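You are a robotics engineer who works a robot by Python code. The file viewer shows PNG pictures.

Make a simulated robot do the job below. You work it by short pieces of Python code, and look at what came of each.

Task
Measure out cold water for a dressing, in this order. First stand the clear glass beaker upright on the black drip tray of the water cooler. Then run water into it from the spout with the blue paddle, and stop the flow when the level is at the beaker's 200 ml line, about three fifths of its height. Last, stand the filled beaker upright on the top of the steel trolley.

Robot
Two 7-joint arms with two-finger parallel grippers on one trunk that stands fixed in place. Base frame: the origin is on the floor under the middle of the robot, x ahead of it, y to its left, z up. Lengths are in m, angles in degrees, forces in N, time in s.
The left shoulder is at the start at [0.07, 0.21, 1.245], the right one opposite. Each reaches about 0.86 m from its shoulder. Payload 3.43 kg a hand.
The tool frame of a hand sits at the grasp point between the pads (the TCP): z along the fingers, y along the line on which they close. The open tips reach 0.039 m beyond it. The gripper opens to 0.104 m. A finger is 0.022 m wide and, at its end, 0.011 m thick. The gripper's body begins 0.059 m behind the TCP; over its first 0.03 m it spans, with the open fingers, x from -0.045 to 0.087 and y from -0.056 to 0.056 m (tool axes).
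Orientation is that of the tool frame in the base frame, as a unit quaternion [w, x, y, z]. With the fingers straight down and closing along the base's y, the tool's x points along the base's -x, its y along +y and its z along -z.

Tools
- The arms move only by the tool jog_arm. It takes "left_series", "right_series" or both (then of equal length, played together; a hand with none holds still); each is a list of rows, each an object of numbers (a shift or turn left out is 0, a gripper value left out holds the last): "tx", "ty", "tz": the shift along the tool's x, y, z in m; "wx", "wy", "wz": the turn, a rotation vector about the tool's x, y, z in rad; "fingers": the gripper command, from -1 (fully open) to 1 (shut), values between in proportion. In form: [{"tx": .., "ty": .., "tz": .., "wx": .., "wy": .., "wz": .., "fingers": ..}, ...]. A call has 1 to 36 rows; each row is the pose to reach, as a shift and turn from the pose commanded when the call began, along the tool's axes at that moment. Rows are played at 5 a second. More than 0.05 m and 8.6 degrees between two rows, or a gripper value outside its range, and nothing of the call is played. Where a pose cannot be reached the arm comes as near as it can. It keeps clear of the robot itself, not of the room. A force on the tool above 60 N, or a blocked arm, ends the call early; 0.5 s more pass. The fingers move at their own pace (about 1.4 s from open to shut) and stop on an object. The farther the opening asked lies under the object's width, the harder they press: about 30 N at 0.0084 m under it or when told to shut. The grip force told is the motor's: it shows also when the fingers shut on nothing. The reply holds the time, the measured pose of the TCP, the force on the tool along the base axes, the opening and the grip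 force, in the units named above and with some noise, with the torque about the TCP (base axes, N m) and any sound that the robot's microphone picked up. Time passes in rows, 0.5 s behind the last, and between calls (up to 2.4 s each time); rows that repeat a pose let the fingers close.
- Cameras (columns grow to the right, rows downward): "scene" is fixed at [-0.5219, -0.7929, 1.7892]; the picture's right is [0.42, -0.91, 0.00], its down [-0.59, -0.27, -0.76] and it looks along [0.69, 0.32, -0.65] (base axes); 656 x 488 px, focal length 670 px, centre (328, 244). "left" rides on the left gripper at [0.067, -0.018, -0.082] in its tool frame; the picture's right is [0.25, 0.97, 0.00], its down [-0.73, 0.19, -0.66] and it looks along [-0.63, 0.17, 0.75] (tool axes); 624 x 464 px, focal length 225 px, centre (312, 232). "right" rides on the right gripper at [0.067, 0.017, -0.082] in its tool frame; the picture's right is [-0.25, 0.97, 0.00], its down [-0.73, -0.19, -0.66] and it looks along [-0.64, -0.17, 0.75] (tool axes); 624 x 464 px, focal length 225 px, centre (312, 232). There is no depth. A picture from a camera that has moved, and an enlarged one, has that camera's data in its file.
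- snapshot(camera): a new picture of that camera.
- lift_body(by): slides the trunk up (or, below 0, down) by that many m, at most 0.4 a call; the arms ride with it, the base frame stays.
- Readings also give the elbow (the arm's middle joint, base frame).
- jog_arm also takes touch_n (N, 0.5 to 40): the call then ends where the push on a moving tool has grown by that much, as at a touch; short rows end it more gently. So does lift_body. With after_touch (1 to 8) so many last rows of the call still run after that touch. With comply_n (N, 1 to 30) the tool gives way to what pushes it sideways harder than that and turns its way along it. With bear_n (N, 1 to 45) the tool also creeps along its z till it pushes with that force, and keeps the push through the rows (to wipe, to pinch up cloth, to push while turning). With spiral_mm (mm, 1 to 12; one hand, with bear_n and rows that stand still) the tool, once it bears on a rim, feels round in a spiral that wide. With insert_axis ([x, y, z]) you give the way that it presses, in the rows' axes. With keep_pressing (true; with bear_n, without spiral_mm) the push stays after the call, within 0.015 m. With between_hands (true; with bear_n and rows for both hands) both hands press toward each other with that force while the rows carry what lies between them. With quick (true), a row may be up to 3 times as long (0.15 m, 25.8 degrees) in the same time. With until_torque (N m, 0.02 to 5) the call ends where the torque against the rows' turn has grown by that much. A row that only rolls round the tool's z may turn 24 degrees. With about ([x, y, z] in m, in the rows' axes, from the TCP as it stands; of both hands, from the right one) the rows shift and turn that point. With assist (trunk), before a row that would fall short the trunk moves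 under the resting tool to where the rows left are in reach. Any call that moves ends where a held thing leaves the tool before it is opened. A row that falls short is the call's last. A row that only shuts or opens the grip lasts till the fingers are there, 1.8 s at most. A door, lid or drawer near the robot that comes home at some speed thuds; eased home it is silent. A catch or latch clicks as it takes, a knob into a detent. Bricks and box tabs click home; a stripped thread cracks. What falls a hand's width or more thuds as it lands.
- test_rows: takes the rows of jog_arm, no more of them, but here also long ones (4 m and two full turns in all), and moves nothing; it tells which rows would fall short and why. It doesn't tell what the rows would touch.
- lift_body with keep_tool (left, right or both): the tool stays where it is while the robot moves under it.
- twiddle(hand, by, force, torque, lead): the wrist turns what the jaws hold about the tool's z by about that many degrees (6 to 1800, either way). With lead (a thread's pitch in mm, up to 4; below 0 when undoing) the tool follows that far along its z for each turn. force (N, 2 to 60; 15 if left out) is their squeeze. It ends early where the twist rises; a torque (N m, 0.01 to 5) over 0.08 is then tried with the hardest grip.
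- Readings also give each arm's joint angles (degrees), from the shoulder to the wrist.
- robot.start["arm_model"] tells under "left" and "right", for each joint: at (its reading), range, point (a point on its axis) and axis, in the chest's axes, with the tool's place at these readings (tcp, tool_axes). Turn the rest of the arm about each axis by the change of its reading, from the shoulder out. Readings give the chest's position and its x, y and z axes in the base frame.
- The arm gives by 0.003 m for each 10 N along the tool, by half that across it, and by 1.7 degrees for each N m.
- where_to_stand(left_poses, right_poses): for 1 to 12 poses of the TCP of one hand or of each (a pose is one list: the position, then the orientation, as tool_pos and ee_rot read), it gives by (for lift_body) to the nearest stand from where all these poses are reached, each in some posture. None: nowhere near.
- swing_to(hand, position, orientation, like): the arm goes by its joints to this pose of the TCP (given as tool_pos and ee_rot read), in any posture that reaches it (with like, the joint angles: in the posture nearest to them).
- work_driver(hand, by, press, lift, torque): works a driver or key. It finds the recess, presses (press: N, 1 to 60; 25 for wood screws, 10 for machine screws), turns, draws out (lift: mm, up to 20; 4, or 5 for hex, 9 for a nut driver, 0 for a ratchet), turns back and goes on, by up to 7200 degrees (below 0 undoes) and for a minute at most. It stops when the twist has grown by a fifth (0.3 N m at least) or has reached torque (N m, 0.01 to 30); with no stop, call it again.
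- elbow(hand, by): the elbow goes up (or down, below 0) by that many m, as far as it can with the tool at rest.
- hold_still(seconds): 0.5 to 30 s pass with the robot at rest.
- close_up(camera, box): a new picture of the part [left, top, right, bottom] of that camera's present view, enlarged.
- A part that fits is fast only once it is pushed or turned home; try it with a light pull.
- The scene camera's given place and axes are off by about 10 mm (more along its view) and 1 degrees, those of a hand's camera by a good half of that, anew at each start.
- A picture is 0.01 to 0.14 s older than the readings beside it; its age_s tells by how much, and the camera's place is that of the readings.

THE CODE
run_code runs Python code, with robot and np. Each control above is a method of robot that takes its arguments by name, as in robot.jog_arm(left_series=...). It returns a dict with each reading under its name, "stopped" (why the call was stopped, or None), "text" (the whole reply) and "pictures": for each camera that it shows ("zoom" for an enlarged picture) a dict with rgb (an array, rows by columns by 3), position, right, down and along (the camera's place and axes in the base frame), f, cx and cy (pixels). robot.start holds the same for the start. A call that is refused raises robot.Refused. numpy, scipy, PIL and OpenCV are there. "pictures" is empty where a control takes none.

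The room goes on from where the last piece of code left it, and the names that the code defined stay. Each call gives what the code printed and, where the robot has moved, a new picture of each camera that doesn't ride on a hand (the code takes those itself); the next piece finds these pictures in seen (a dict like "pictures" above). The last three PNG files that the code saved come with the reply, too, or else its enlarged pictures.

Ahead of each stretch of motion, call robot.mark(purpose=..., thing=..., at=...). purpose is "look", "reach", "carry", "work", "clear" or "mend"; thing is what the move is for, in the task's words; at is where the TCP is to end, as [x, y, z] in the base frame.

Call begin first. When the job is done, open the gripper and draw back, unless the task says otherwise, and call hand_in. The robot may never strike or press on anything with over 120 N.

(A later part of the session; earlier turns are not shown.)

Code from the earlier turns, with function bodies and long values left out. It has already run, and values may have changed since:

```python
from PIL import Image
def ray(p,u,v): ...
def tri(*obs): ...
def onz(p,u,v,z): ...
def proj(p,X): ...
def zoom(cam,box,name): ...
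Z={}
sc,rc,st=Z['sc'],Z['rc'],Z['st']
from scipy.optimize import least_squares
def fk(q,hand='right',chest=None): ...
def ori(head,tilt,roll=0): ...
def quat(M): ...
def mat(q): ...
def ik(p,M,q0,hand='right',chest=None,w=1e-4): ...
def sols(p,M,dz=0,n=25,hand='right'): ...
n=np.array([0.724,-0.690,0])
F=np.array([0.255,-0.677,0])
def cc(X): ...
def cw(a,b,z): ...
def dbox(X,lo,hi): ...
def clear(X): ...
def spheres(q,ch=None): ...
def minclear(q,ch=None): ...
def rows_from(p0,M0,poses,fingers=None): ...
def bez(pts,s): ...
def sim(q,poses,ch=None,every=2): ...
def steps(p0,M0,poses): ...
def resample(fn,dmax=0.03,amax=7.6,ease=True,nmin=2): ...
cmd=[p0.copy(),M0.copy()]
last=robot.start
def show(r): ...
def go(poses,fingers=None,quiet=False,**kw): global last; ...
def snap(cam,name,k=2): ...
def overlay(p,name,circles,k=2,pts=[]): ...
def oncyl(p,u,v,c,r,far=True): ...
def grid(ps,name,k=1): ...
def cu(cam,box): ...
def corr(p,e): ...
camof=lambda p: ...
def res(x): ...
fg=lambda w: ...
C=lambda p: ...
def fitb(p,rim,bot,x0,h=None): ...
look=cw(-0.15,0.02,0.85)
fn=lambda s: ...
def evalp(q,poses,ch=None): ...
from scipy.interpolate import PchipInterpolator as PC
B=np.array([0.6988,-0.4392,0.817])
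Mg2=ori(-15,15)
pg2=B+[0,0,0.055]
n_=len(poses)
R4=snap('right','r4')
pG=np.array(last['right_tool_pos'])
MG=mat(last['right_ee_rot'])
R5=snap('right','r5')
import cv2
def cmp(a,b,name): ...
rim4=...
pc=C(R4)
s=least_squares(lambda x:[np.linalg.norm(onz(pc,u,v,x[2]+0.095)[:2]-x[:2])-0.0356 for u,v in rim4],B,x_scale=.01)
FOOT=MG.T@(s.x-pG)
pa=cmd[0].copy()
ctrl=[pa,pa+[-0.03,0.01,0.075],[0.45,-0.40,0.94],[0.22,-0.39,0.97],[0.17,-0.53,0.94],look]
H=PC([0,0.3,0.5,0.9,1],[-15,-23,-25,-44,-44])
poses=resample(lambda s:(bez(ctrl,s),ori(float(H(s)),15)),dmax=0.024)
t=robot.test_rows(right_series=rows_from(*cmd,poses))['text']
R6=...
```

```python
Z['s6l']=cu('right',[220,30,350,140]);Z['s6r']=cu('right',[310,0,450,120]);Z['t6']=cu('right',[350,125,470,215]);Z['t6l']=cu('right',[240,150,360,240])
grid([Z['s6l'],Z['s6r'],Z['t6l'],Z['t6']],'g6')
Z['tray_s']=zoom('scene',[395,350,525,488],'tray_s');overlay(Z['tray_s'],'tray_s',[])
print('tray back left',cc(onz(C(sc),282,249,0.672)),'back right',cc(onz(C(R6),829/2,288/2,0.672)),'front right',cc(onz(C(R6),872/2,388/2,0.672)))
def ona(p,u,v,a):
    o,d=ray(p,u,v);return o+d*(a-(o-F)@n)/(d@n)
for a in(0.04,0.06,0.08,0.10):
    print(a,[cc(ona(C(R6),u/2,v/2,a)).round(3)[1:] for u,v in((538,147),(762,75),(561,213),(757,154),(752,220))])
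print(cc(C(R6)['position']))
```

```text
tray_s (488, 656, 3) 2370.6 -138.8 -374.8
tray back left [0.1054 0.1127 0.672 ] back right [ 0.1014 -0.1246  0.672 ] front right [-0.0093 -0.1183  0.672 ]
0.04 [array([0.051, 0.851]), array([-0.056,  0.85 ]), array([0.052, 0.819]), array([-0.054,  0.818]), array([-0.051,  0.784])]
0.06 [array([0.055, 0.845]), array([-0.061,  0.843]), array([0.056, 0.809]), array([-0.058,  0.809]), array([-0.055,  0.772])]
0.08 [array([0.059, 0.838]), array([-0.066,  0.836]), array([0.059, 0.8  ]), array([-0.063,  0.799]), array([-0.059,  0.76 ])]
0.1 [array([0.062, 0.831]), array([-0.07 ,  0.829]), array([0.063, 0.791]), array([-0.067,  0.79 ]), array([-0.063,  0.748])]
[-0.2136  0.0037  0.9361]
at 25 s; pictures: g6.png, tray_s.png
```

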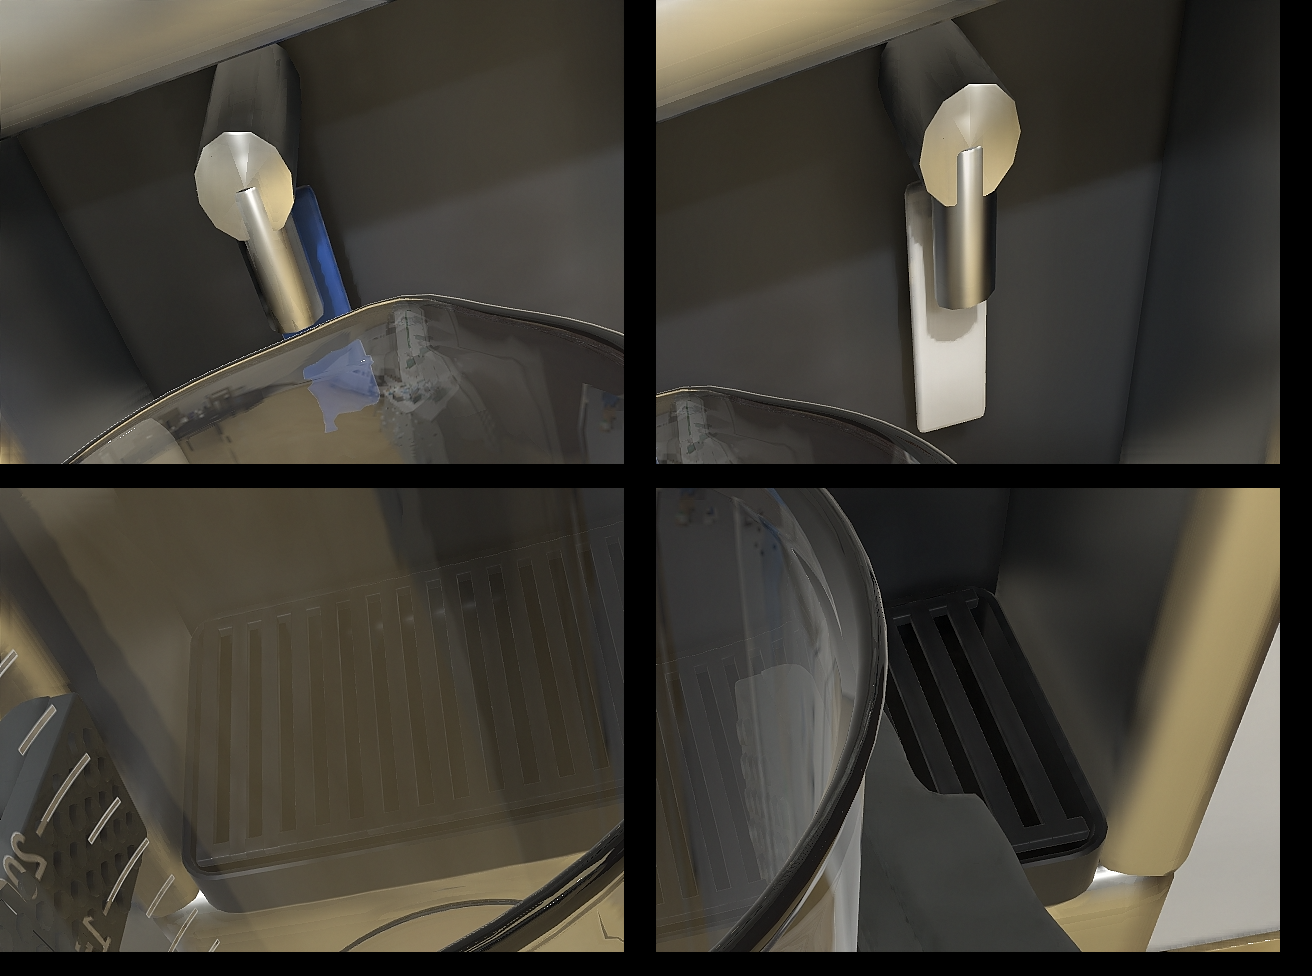

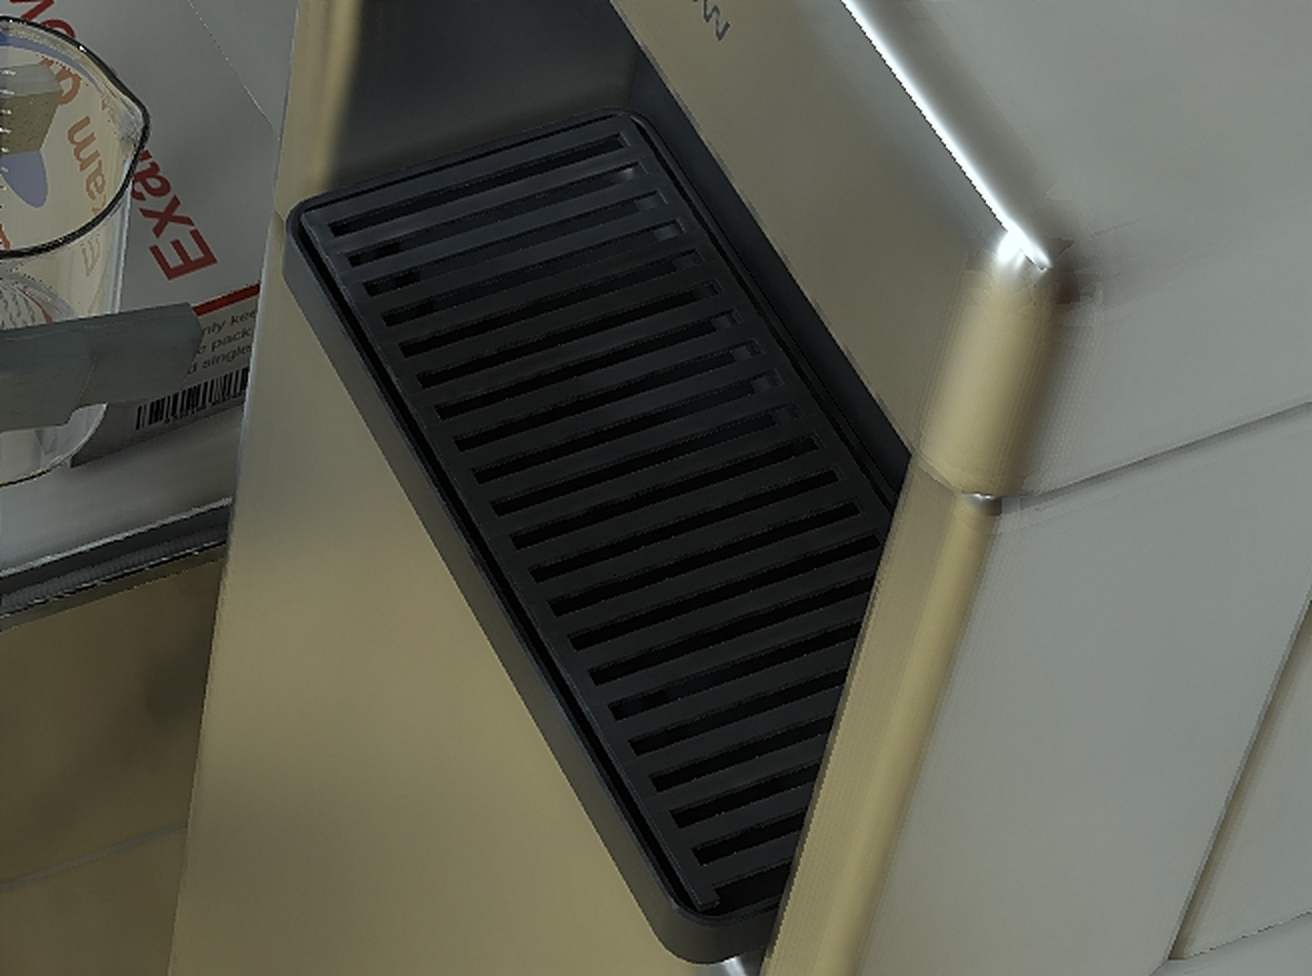

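```python
def lift(by,**kw):
    global last
    r=robot.lift_body(by=by,**kw);last=r
    if 'keep_tool' not in kw: cmd[0]=cmd[0]+[0,0,by]
    show(r);return r
robot.mark(purpose="carry",thing="clear glass beaker",at=(look+[0,0,-0.055]).tolist())
lift(-0.055)
R7=snap('right','r7')
Z['s7l']=cu('right',[210,0,340,125]);Z['s7r']=cu('right',[320,0,450,100]);Z['t7']=cu('right',[350,100,480,200]);Z['t7l']=cu('right',[230,130,350,220])
grid([Z['s7l'],Z['s7r'],Z['t7l'],Z['t7']],'g7')
```

```text
t 26.5
stopped None
right_tool_pos [0.1606, -0.558, 0.795]
right_ee_rot [0.228, 0.736, -0.298, 0.563]
right_force [0.1, 0.5, -1.6]
right_wrist_torque [0.02, 0.01, -0.04]
right_grip_width 0.0684
right_grasp_force 29.5
right_joint angles [-63.3, 40.8, -7.6, 112.2, 67.4, -12.5, -130.2]
right_elbow [-0.1591, -0.4412, 1.0391]
chest position [0.002, -0.0034, 1.1896]
at 26 s; pictures: scene, r7.png, g7.png
```

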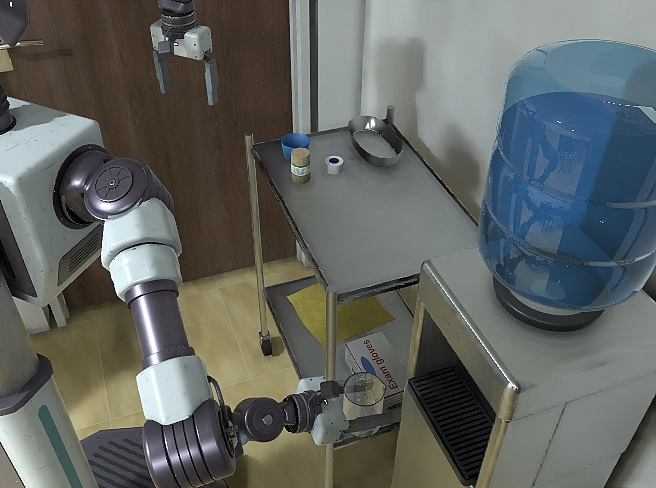

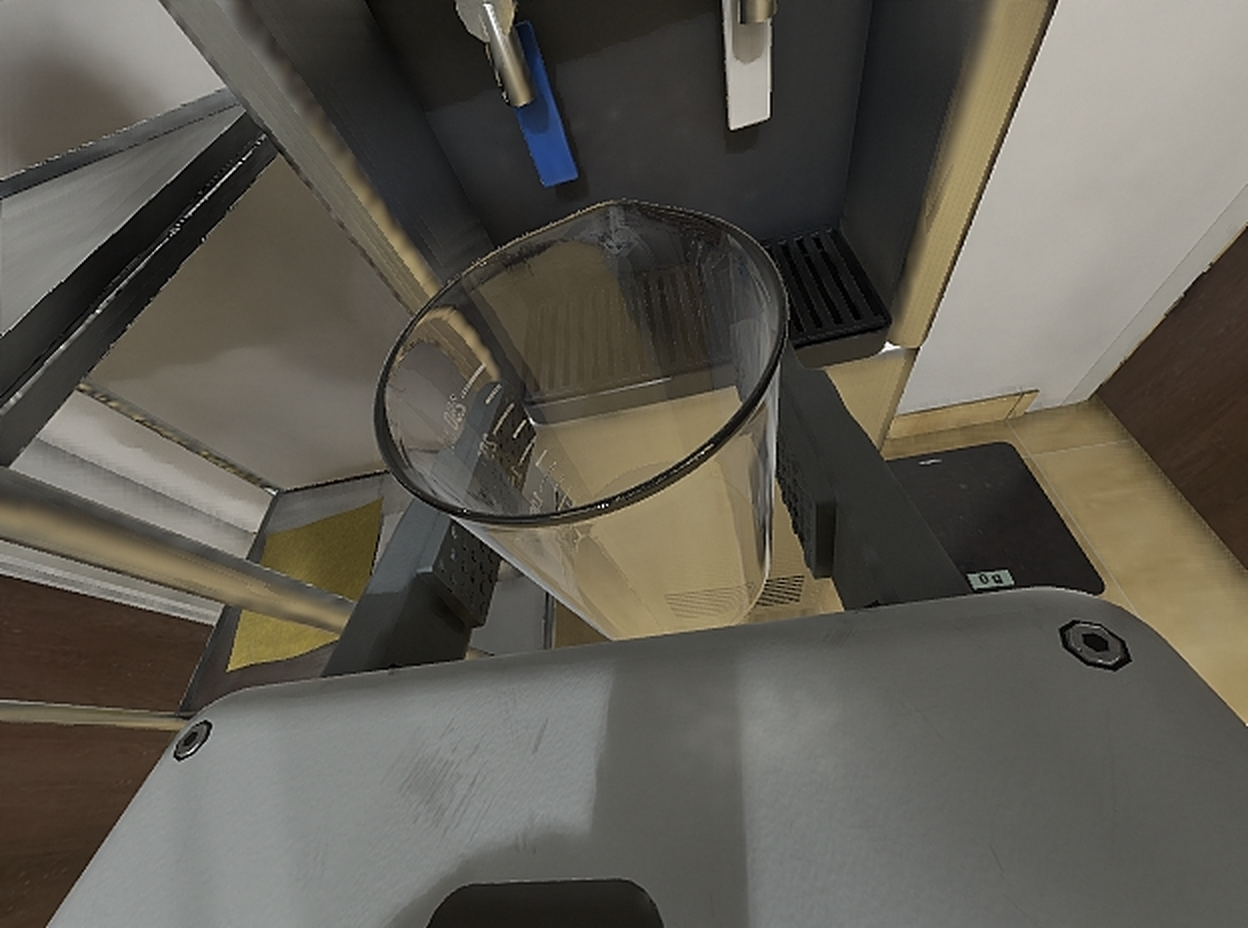

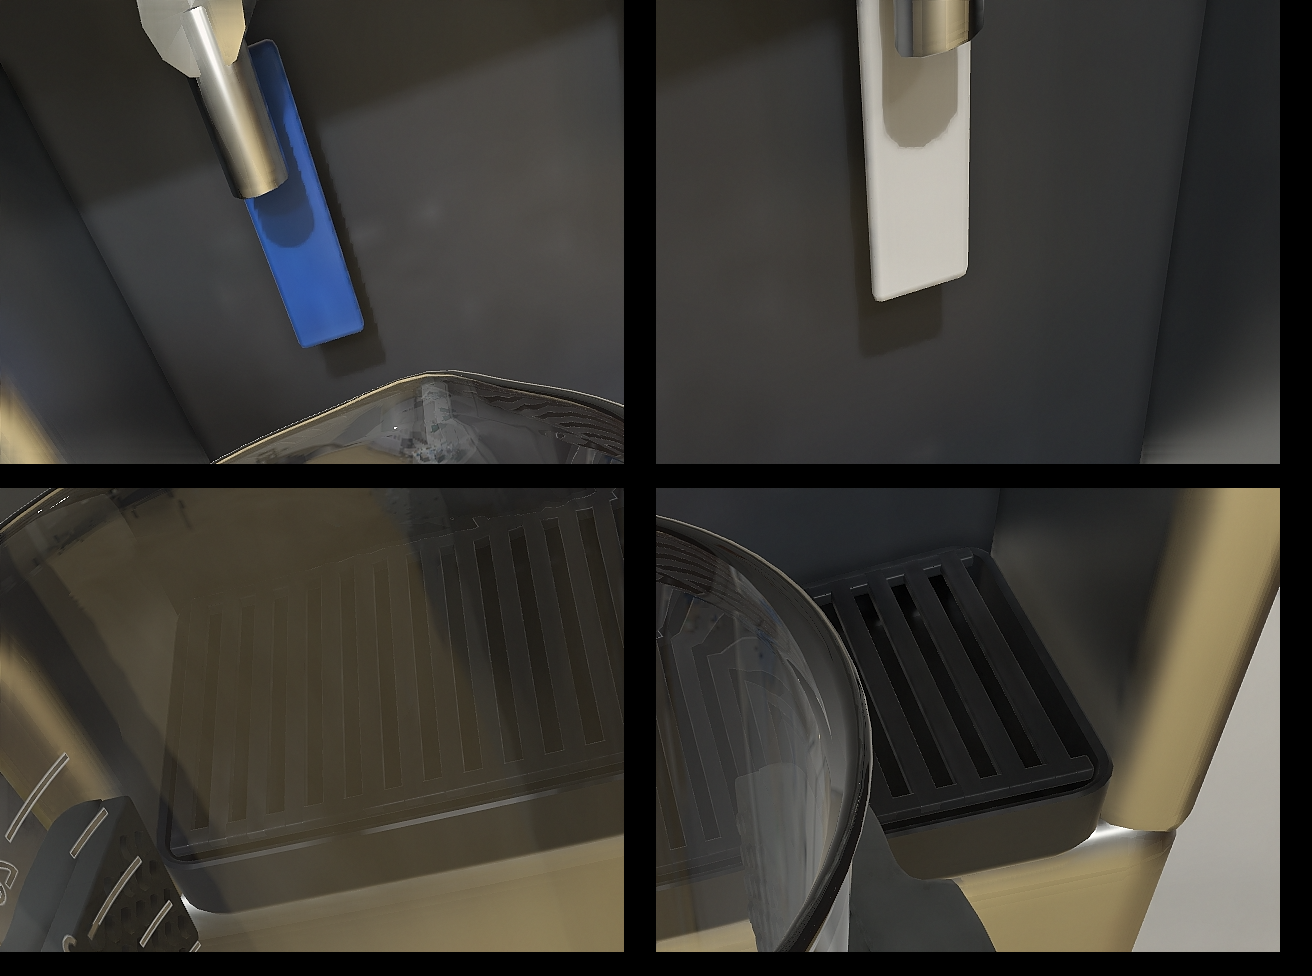

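```python
def T(*o):
    X,e=tri(*[(C(p),u,v) for p,u,v in o]);return cc(X),round(max(e),4)
a6l,a6r,a7l,a7r=Z['s6l'],Z['s6r'],Z['s7l'],Z['s7r']
print('L nozzle top',T((a6l,246,190),(a7l,192,8)))
print('L nozzle tip front',T((a6l,304,330),(a7l,263,194)))
print('L nozzle tip right',T((a6l,323,315),(a7l,288,178)))
print('L paddle top right',T((a6l,312,186),(a7l,272,40)))
print('R nozzle tip front',T((a6r,965-656,307),(a7r,940-656,53)))
print('R paddle bl',T((a6r,919-656,432),(a7r,874-656,301)),'br',T((a6r,985-656,414),(a7r,967-656,275)))
print('grate front right',T((Z['t6'],1088-656,832-488),(Z['t7'],1093-656,768-488)),T((Z['t6'],1088-656,832-488),(Z['t7'],1093-656,768-488),(Z['tray_s'],703/2,906/2)))
print('grate back right',T((Z['t6'],972-656,590-488),(Z['t7'],970-656,549-488)))
print('grate front left',T((Z['t6l'],196,866-488),(Z['t7l'],172,854-488)),T((Z['t6l'],196,866-488),(Z['t7l'],172,854-488),(Z['tray_s'],303/2,213/2)))
for a in (0.07,0.08,0.09): print(a,[cc(ona(C(a7l),u,v,a)) for u,v in((302,348),(364,329),(272,40))])
for k in('s6l','s6r','t6','t6l','s7l','s7r','t7','t7l'): print(k,Z[k]['position'],Z[k]['along'])
for z in(0.668,0.672): print([cc(onz(C(Z['tray_s']),u/2,v/2,z)) for u,v in((303,213),(703,906),(625,120))])
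```

```text
L nozzle top (array([0.0474, 0.0526, 0.8474]), 0.0001)
L nozzle tip front (array([0.0465, 0.0513, 0.813 ]), 0.0004)
L nozzle tip right (array([0.0515, 0.0453, 0.813 ]), 0.0002)
L paddle top right (array([0.0781, 0.0416, 0.833 ]), 0.0003)
R nozzle tip front (array([ 0.0471, -0.056 ,  0.8121]), 0.0)
R paddle bl (array([ 0.075 , -0.0467,  0.7644]), 0.0002) br (array([ 0.0778, -0.0691,  0.7625]), 0.0002)
grate front right (array([-0.0106, -0.1127,  0.6799]), 0.0003) (array([-0.0071, -0.115 ,  0.6755]), 0.0007)
grate back right (array([ 0.0982, -0.1176,  0.6749]), 0.0002)
grate front left (array([-0.0031,  0.1116,  0.6748]), 0.0003) (array([-0.0037,  0.1119,  0.6764]), 0.0021)
0.07 [array([0.07  , 0.0613, 0.7672]), array([0.07  , 0.0408, 0.767 ]), array([0.07  , 0.0408, 0.8344])]
0.08 [array([0.08  , 0.0633, 0.7632]), array([0.08  , 0.0422, 0.7629]), array([0.08  , 0.0422, 0.8327])]
0.09 [array([0.09  , 0.0654, 0.7591]), array([0.09  , 0.0435, 0.7588]), array([0.09  , 0.0435, 0.831 ])]
s6l [ 0.1057 -0.5274  0.9343] [ 0.5186 -0.2715 -0.8108]
s6r [ 0.1057 -0.5274  0.9343] [ 0.5186 -0.2715 -0.8108]
t6 [ 0.1057 -0.5274  0.9343] [ 0.5186 -0.2715 -0.8108]
t6l [ 0.1057 -0.5274  0.9343] [ 0.5186 -0.2715 -0.8108]
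s7l [ 0.1061 -0.5284  0.8802] [ 0.519  -0.2701 -0.811 ]
s7r [ 0.1061 -0.5284  0.8802] [ 0.519  -0.2701 -0.811 ]
t7 [ 0.1061 -0.5284  0.8802] [ 0.519  -0.2701 -0.811 ]
t7l [ 0.1061 -0.5284  0.8802] [ 0.519  -0.2701 -0.811 ]
[array([0.0011, 0.1198, 0.668 ]), array([-0.0044, -0.1121,  0.668 ]), array([0.105, 0.115, 0.668])]
[array([-0.0006,  0.1172,  0.672 ]), array([-0.0062, -0.1138,  0.672 ]), array([0.1029, 0.1124, 0.672 ])]
at 26 s; pictures: none, as the robot has not moved
```

```python
print('left wall',cc(ona(C(a7l),2,64,0.108)),cc(ona(C(a7l),212,460,0.108)))
Mc=ori(-44,15);pa=cmd[0].copy();tgt=cw(0.033,0.049,0.739)
poses=resample(lambda s:(bez([pa,cw(-0.10,0.049,0.745),cw(-0.01,0.049,0.747),tgt],s),Mc),dmax=0.018)
t=robot.test_rows(right_series=rows_from(*cmd,poses))['text'];print(len(poses),t)
sim(np.array(last['right_joint angles']),poses,ch=last['chest position'],every=3)
if 'every row' in t:
    robot.mark(purpose="carry",thing="clear glass beaker",at=cw(0.033,0.049,0.730).tolist())
    r=go(poses,1)
    R8=snap('right','r8')
    Z['s8']=zoom('scene',[380,320,500,410],'s8')
```

```text
left wall [0.108  0.1196 0.8431] [0.108  0.1188 0.7235]
13 every row is in reach
0 [ 0.166 -0.561  0.79 ] [ 0.69 -0.67 -0.26] [ -61.   41.   -8.  110.   66.  -13. -130.] 0.0 [-0.16 -0.44  1.03] 0.103 tip cooler
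3 [ 0.204 -0.578  0.766] [ 0.69 -0.67 -0.26] [ -53.   42.   -9.  103.   62.  -15. -127.] 0.0 [-0.13 -0.44  1.  ] 0.064 tip cooler
6 [ 0.245 -0.605  0.751] [ 0.69 -0.67 -0.26] [ -46.   44.   -8.   96.   56.  -17. -124.] 0.0 [-0.1  -0.45  0.99] 0.015 tip cooler
9 [ 0.284 -0.638  0.744] [ 0.69 -0.67 -0.26] [ -39.   46.   -8.   89.   49.  -18. -119.] 0.0 [-0.06 -0.46  0.98] -0.012 tip cooler
12 [ 0.313 -0.664  0.739] [ 0.69 -0.67 -0.26] [ -33.   47.   -8.   82.   44.  -17. -116.] 0.0 [-0.04 -0.47  0.97] -0.012 tip cooler
t 29.5
stopped None
right_tool_pos [0.3141, -0.6644, 0.7373]
right_ee_rot [0.228, 0.736, -0.298, 0.563]
right_force [0.7, 0.2, -0.2]
right_wrist_torque [-0.01, 0.02, 0.03]
right_grip_width 0.0684
right_grasp_force 29.0
right_joint angles [-33.8, 47.6, -7.3, 83.1, 44.3, -17.5, -116.0]
right_elbow [-0.0395, -0.4687, 0.969]
chest position [0.002, -0.003, 1.1878]
s8 (488, 656, 3) 3635.0 -279.3 -412.1
at 30 s; pictures: scene, r8.png, s8.png
```

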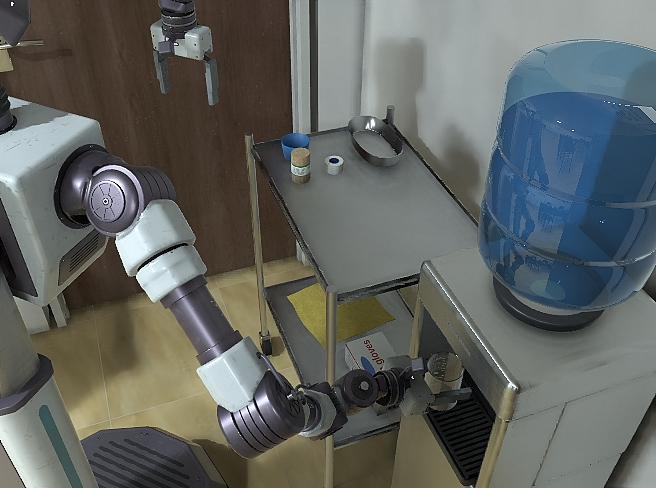

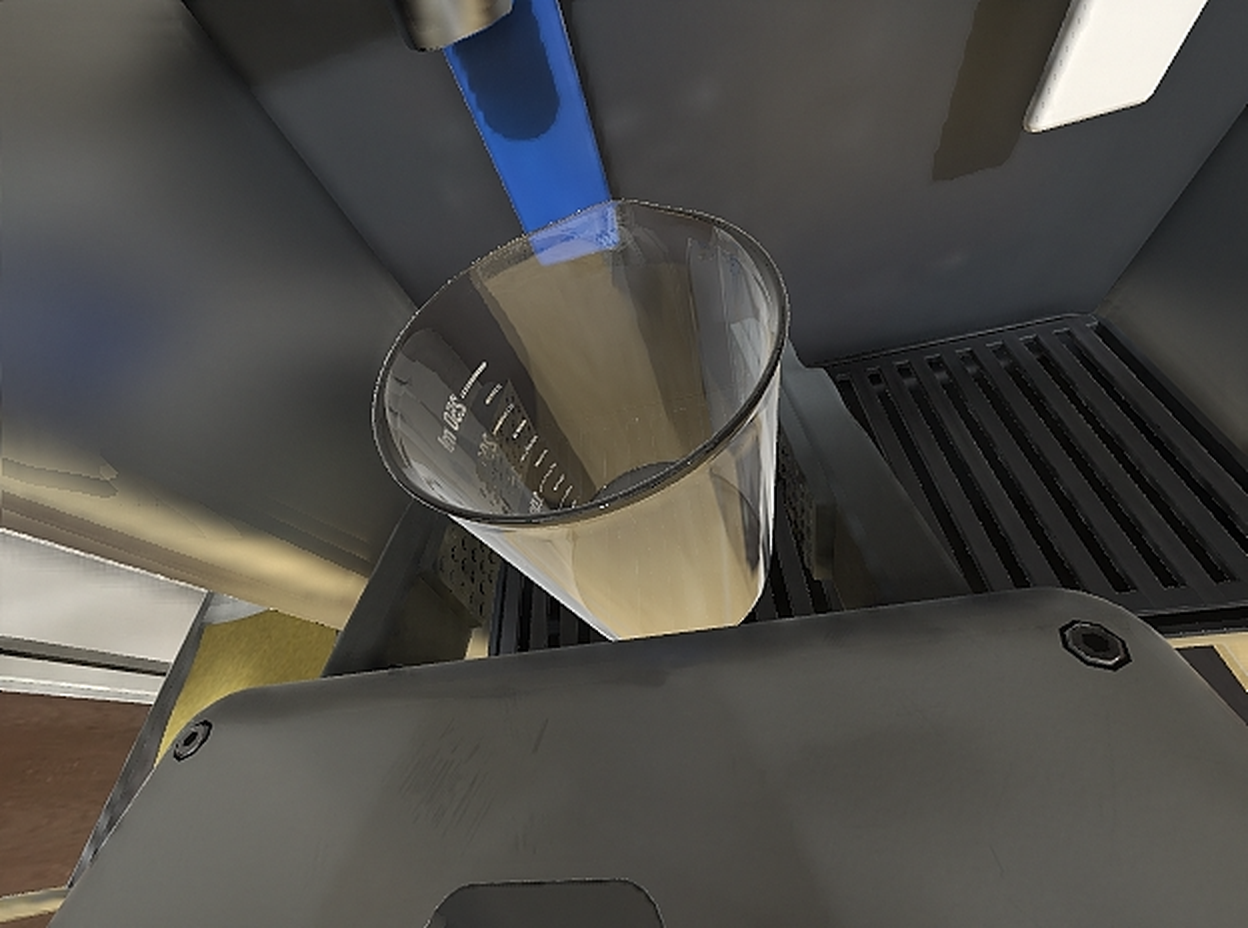

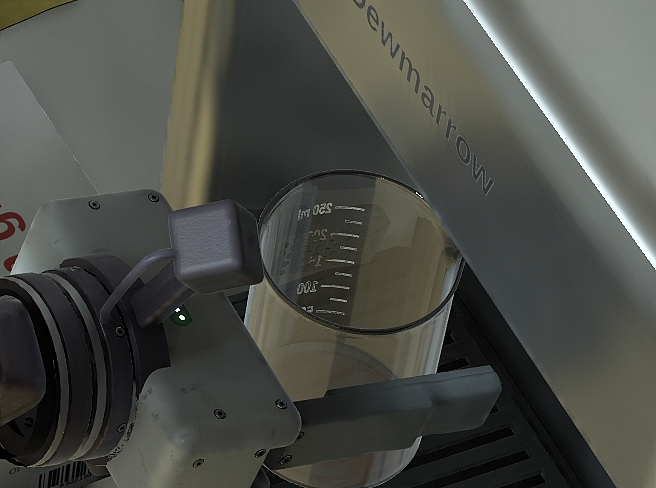

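```python
print('nozzle tip front',T((a6l,304,330),(a7l,263,194),(R8,460/2,42/2)))
print('blue bl',T((a7l,302,348),(R8,540/2,266/2)),'br',T((a7l,364,329),(R8,620/2,246/2)))
print('white bl',T((a6r,919-656,432),(a7r,874-656,301),(R8,1030/2,133/2)),'br',T((a6r,985-656,414),(a7r,967-656,275),(R8,1150/2,100/2)))
print('grate back right',T((Z['t6'],972-656,590-488),(Z['t7'],970-656,549-488),(R8,1093/2,317/2)))
print('tcp',cc(last['right_tool_pos']))
pa=cmd[0].copy()
r=go([(pa+[0,0,-0.002*i],Mc) for i in range(1,8)],1,touch_n=2.5)
print(cc(last['right_tool_pos']))
R9=snap('right','r9')
```

```text
nozzle tip front (array([0.0454, 0.0514, 0.8134]), 0.0006)
blue bl (array([0.0776, 0.0632, 0.7643]), 0.0004) br (array([0.0778, 0.0422, 0.7637]), 0.0003)
white bl (array([ 0.0735, -0.0465,  0.765 ]), 0.0003) br (array([ 0.0735, -0.0681,  0.7646]), 0.0004)
grate back right (array([ 0.0957, -0.1166,  0.6766]), 0.0004)
tcp [0.0341 0.0499 0.7373]
t 31.3
stopped stopped in row 6 (right hand): the force on the tool changed by as much as was asked; the commanded pose now lies on the row's line, as far along as the tool got
right_tool_pos [0.3119, -0.663, 0.7304]
right_ee_rot [0.228, 0.736, -0.298, 0.563]
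right_force [0.3, 0.0, -0.2]
right_wrist_torque [-0.01, 0.02, -0.01]
right_grip_width 0.0684
right_grasp_force 29.6
right_joint angles [-32.6, 46.8, -8.0, 81.3, 44.1, -16.3, -115.8]
right_elbow [-0.0379, -0.4644, 0.9662]
chest position [0.002, -0.0032, 1.1878]
[0.0315 0.0494 0.7304]
at 31 s; pictures: scene, r9.png
```

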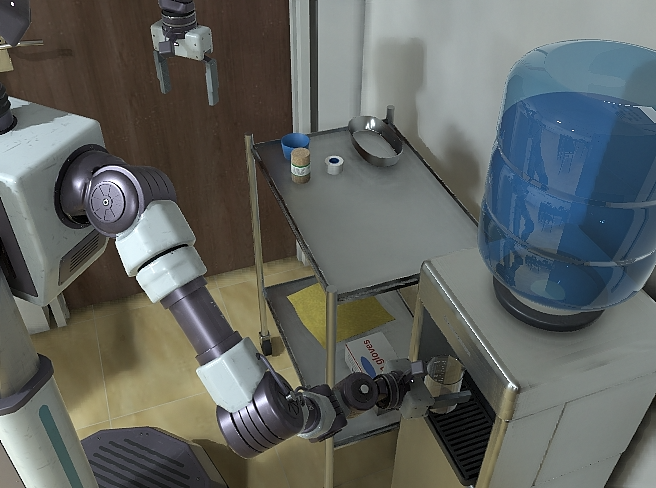

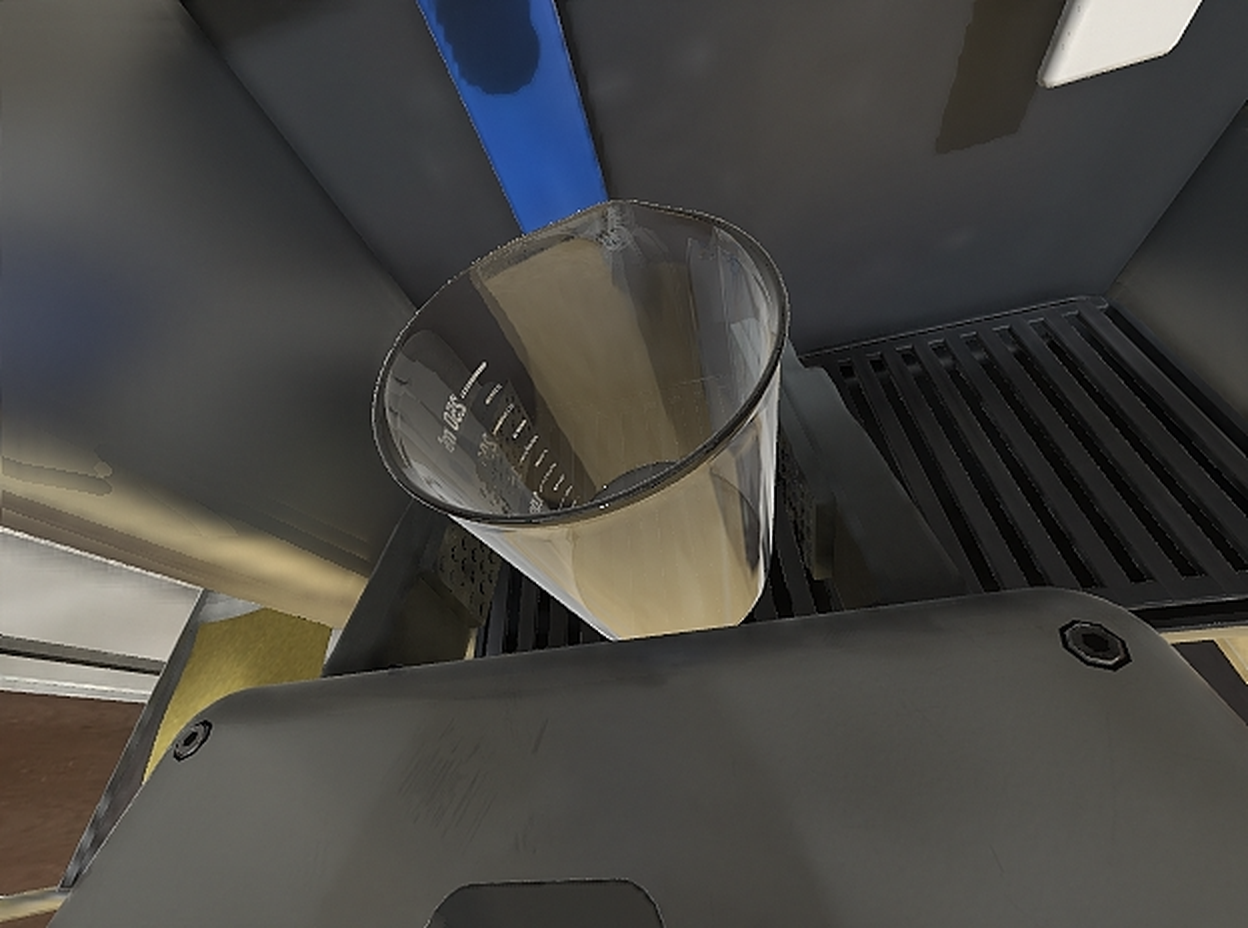

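```python
cmd[0]=cw(0.033,0.049,0.7304);cmd[1]=Mc.copy()
robot.mark(purpose="clear",thing="clear glass beaker",at=cmd[0].tolist())
r=go([(cmd[0].copy(),Mc)]*5,fg(0.082))
R10=snap('right','r10')
Z['s10']=zoom('scene',[390,335,500,417],'s10')
print(cc(last['right_tool_pos']))
```

```text
t 32.6
stopped None
right_tool_pos [0.3122, -0.6629, 0.7301]
right_ee_rot [0.227, 0.737, -0.298, 0.563]
right_force [-0.1, -0.7, 0.6]
right_wrist_torque [0.0, 0.01, 0.0]
right_grip_width 0.0819
right_grasp_force 0.0
right_joint angles [-32.6, 46.8, -8.0, 81.2, 44.0, -16.4, -115.8]
right_elbow [-0.0384, -0.4651, 0.9654]
chest position [0.002, -0.0029, 1.1878]
s10 (488, 656, 3) 3989.6 -368.3 -541.6
[0.0317 0.0497 0.7301]
at 33 s; pictures: scene, r10.png, s10.png
```

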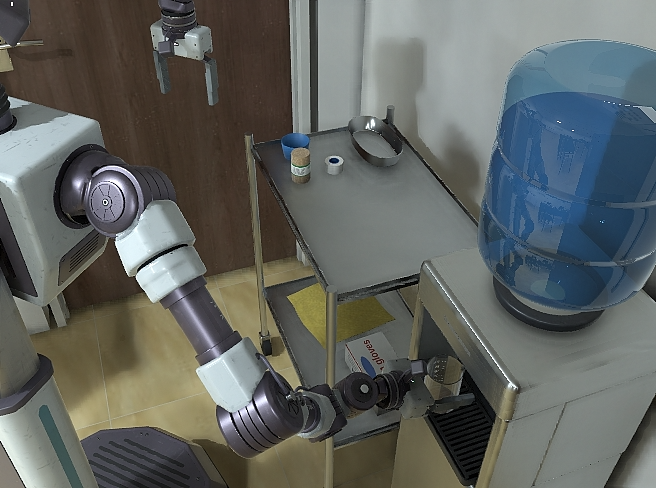

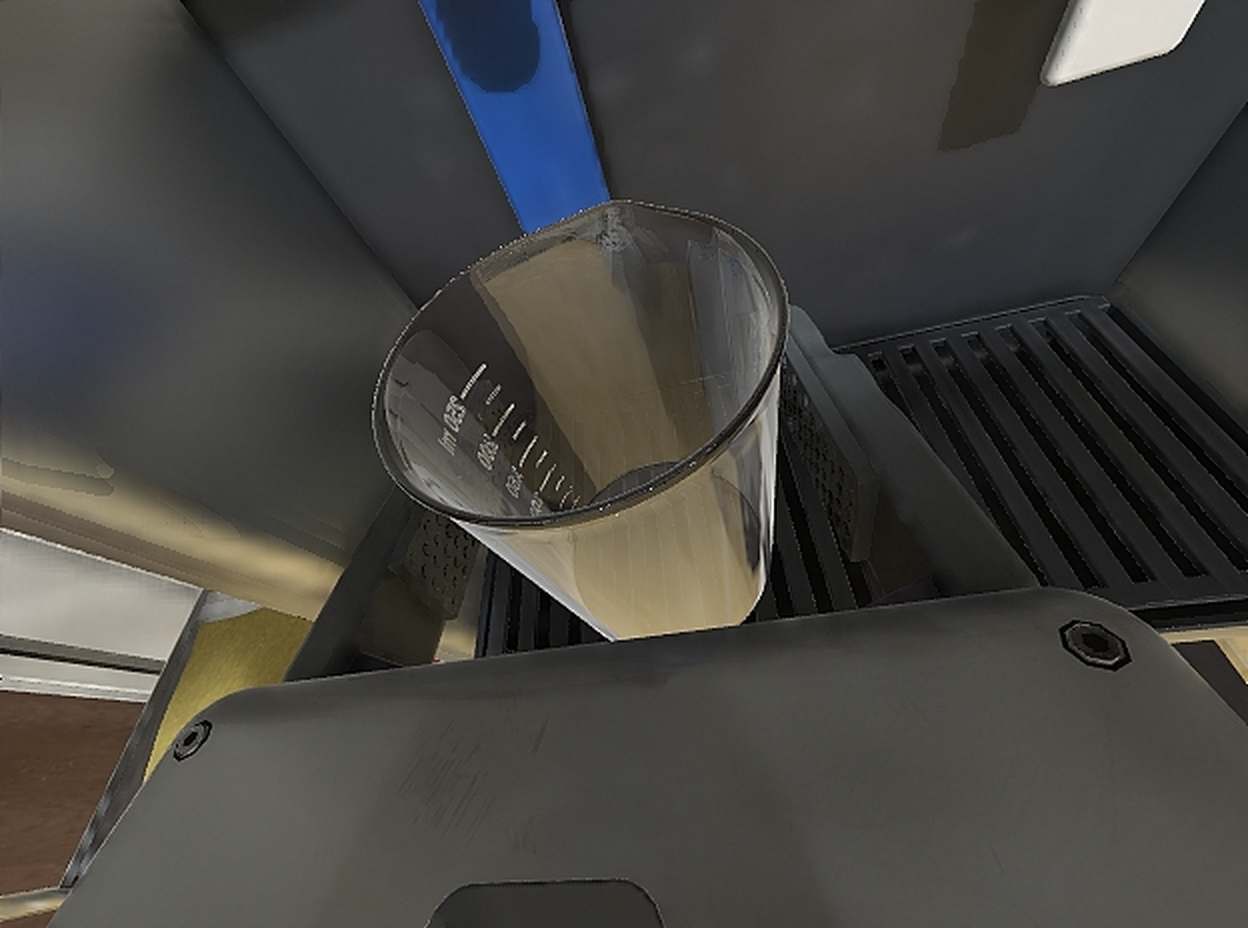

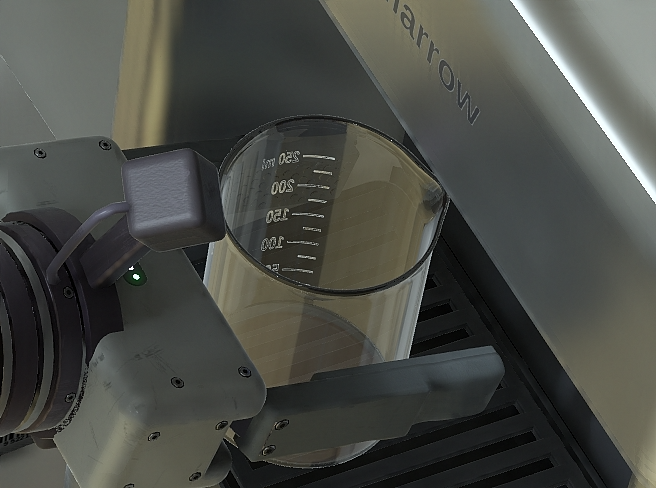

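```python
robot.hold_still(seconds=1.0)
ZG=0.7435
pa=cw(0.0325,0.0492,ZG)
robot.mark(purpose="reach",thing="clear glass beaker",at=pa.tolist())
r=go([(cw(0.033,0.049,0.737),Mc),(pa,Mc),(pa,Mc),(pa,Mc),(pa,Mc)],[fg(0.082)]*3+[1,1])
print(cc(last['right_tool_pos']));zg=last['right_tool_pos'][2]
R11=robot.snapshot(camera='right')['pictures']['right']
if r['right_grasp_force']>20 and not r['stopped']:
    robot.mark(purpose="work",thing="blue paddle",at=cw(0.054,0.05,ZG).tolist())
    r=go([(cw(a,0.05,ZG+0.0007),Mc) for a in (0.036,0.040,0.044,0.048,0.051,0.054)],1,touch_n=12)
    print('PUSH',cc(last['right_tool_pos']));print(r['text'][-300:])
    rr=robot.snapshot(camera='right');R12=rr['pictures']['right'];print(rr.get('t'))
    r=go([(cw(a,0.05,ZG),Mc) for a in (0.045,0.038)],1)
    print('BACK',cc(last['right_tool_pos']))
    Image.fromarray(R12['rgb']).resize((1248,928),Image.LANCZOS).save('r12.png')
    R13=snap('right','r13')
    Z['s13']=zoom('scene',[390,335,500,417],'s13')
```

```text
t 35.5
stopped None
right_tool_pos [0.3121, -0.6633, 0.7428]
right_ee_rot [0.228, 0.737, -0.298, 0.562]
right_force [0.7, -0.4, 0.4]
right_wrist_torque [-0.01, 0.0, -0.03]
right_grip_width 0.0683
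right_grasp_force 29.1
right_joint angles [-34.7, 48.1, -6.9, 84.5, 44.5, -18.4, -116.2]
right_elbow [-0.0394, -0.4723, 0.9739]
chest position [0.0019, -0.0029, 1.1878]
[0.0319 0.0493 0.7428]
t 37.3
stopped None
right_tool_pos [0.3278, -0.6769, 0.7439]
right_ee_rot [0.229, 0.737, -0.299, 0.561]
right_force [0.2, 0.0, 0.4]
right_wrist_torque [0.04, -0.05, -0.01]
right_grip_width 0.0683
right_grasp_force 29.2
right_joint angles [-31.8, 49.1, -6.9, 81.4, 41.6, -18.1, -114.6]
right_elbow [-0.0265, -0.4749, 0.9704]
chest position [0.0021, -0.0031, 1.1878]
PUSH [0.0526 0.0503 0.7439]
.9, 81.4, 41.6, -18.1, -114.6]
right_elbow: [-0.0265, -0.4749, 0.9704]
right joints allow a turn about the tool's z of: [360.0, -70.0]
trunk travel left (down, up): [-0.684, 0.256]
chest position: [0.0021, -0.0031, 1.1878]
chest axes: [[1.0, 0.0, -0.0023], [0.0, 1.0, 0.0026], [0.0023, -0.0026, 1.0]]
None
t 39.3
stopped None
right_tool_pos [0.3171, -0.6658, 0.7436]
right_ee_rot [0.228, 0.737, -0.297, 0.562]
right_force [-0.3, -0.5, 0.8]
right_wrist_torque [-0.01, -0.02, -0.02]
right_grip_width 0.0683
right_grasp_force 29.8
right_joint angles [-33.9, 48.3, -7.0, 83.7, 43.9, -18.4, -115.9]
right_elbow [-0.0394, -0.4743, 0.9728]
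chest position [0.0022, -0.0031, 1.1878]
BACK [0.0372 0.051  0.7436]
s13 (488, 656, 3) 3989.6 -368.3 -541.6
at 39 s; pictures: scene, r12.png, r13.png, s13.png
```

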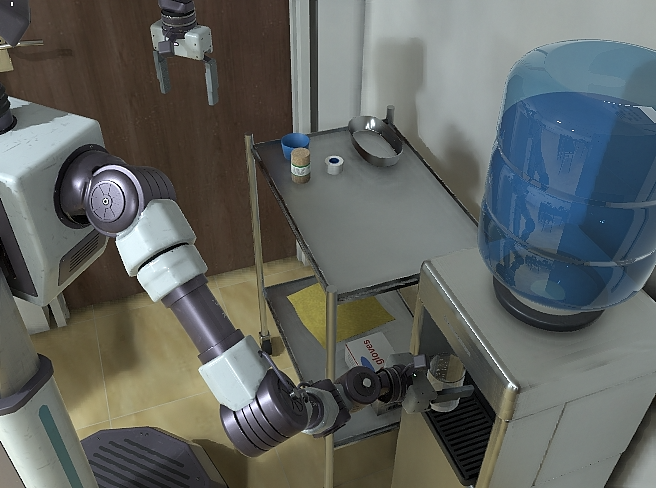

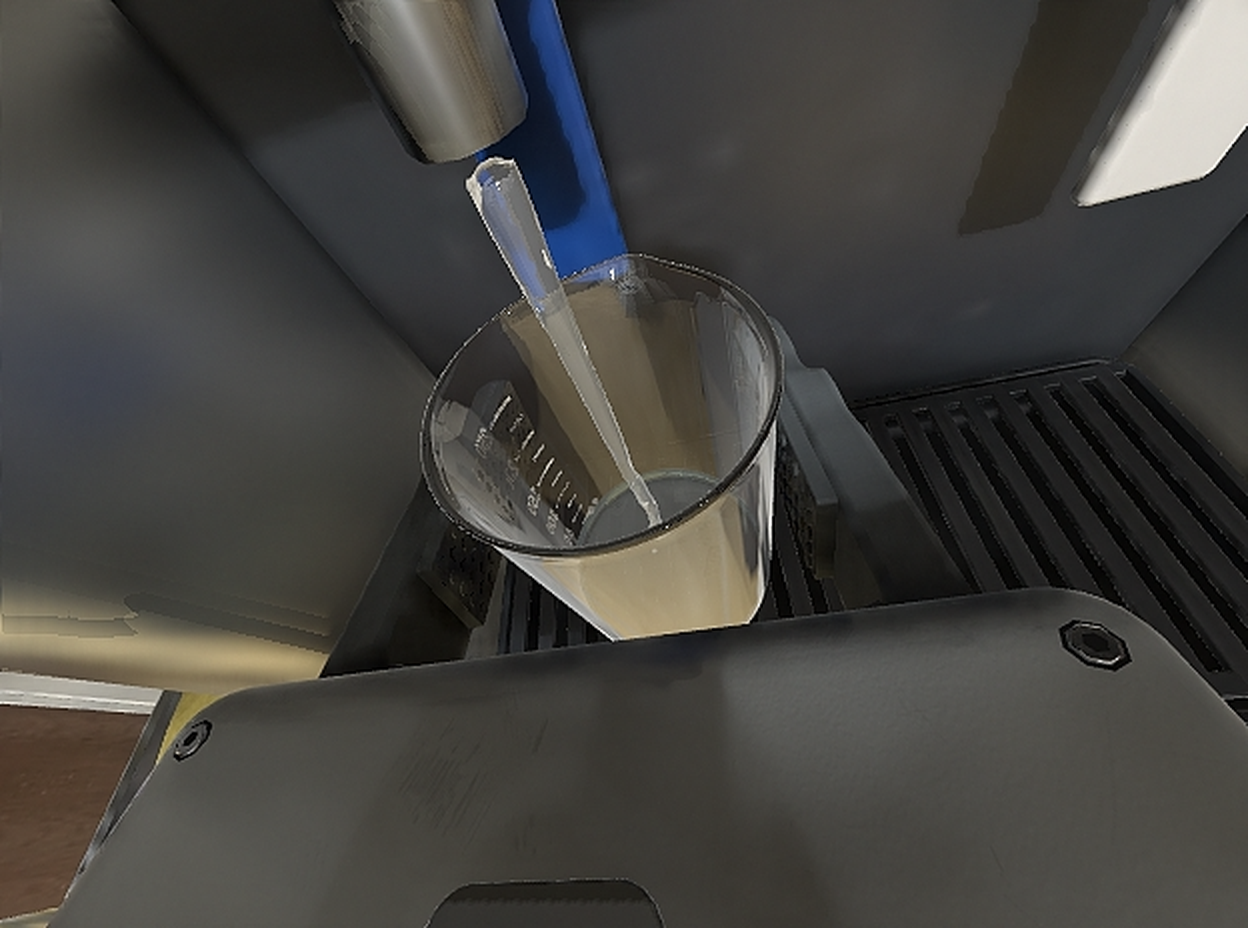

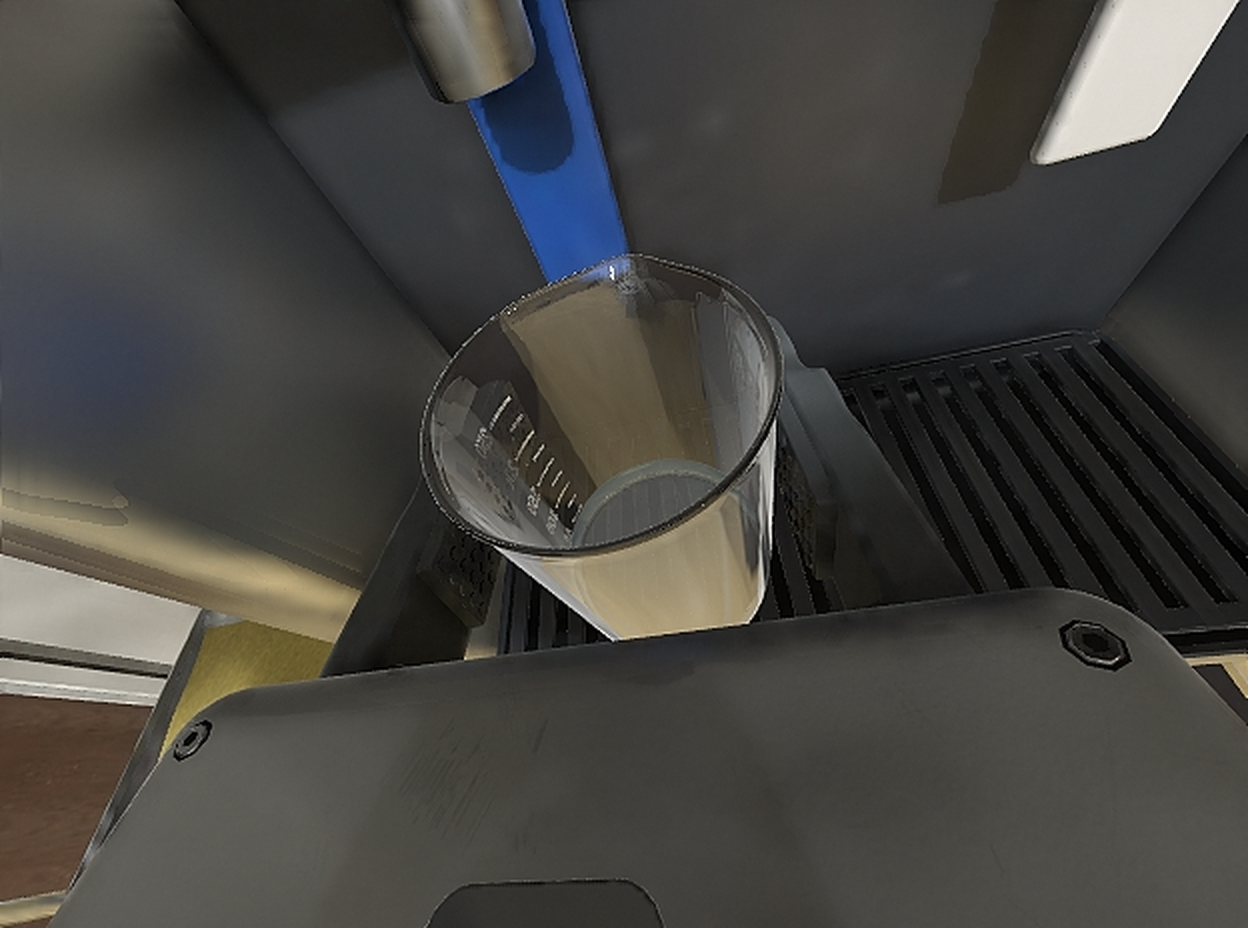

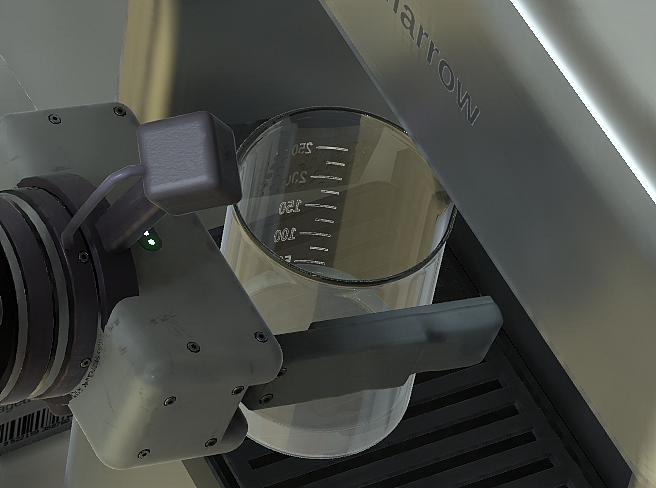

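```python
Z['z13']=zoom('right',[200,160,400,309],'z13')
from scipy.ndimage import map_coordinates,gaussian_filter1d
pc13=C(R13)
rim13=np.array([(426,445),(437,390),(470,340),(520,301),(690,265),(740,293),(778,365),(765,430),(730,483),(670,527),(600,549),(540,552),(470,528),(438,490)])/2
s=least_squares(lambda x:[np.linalg.norm(onz(pc13,u,v,x[2]+0.095)[:2]-x[:2])-0.0356 for u,v in rim13],cw(0.038,0.05,0.675),x_scale=.01)
BK=s.x;print(cc(BK),np.abs(s.fun).max())
hs=np.arange(0,0.095,0.00025);angs=np.radians(np.arange(50,-110,-0.25))
def unwrap(rgb,pc=pc13,rad=0.034):
    X=BK+np.stack([rad*np.cos(angs)[None]+0*hs[:,None],rad*np.sin(angs)[None]+0*hs[:,None],hs[:,None]+0*angs[None]],-1)-pc['position']
    z=X@pc['along'];u=pc['cx']+pc['f']*(X@pc['right'])/z-.5;v=pc['cy']+pc['f']*(X@pc['down'])/z-.5
    return np.stack([map_coordinates(rgb[...,c].astype(float),[v,u],order=1) for c in range(3)],-1)
U=[unwrap(p['rgb']) for p in(R11,R12,R13)]
zz=dict(pc13);zz.update({k:Z['z13'][k] for k in('f','cx','cy')});U.append(unwrap(Z['z13']['rgb'],zz))
Image.fromarray(np.clip(np.vstack([np.hstack([U[0][::-1],U[1][::-1]]),np.hstack([U[2][::-1],U[3][::-1]])])*1.4,0,255).astype(np.uint8)).save('unw.png')
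```

```text
z13 (464, 624, 3) 699.4 349.4 224.2
[0.0373 0.0514 0.675 ] 0.0008448371619973957
at 39 s; pictures: z13.png, unw.png
```

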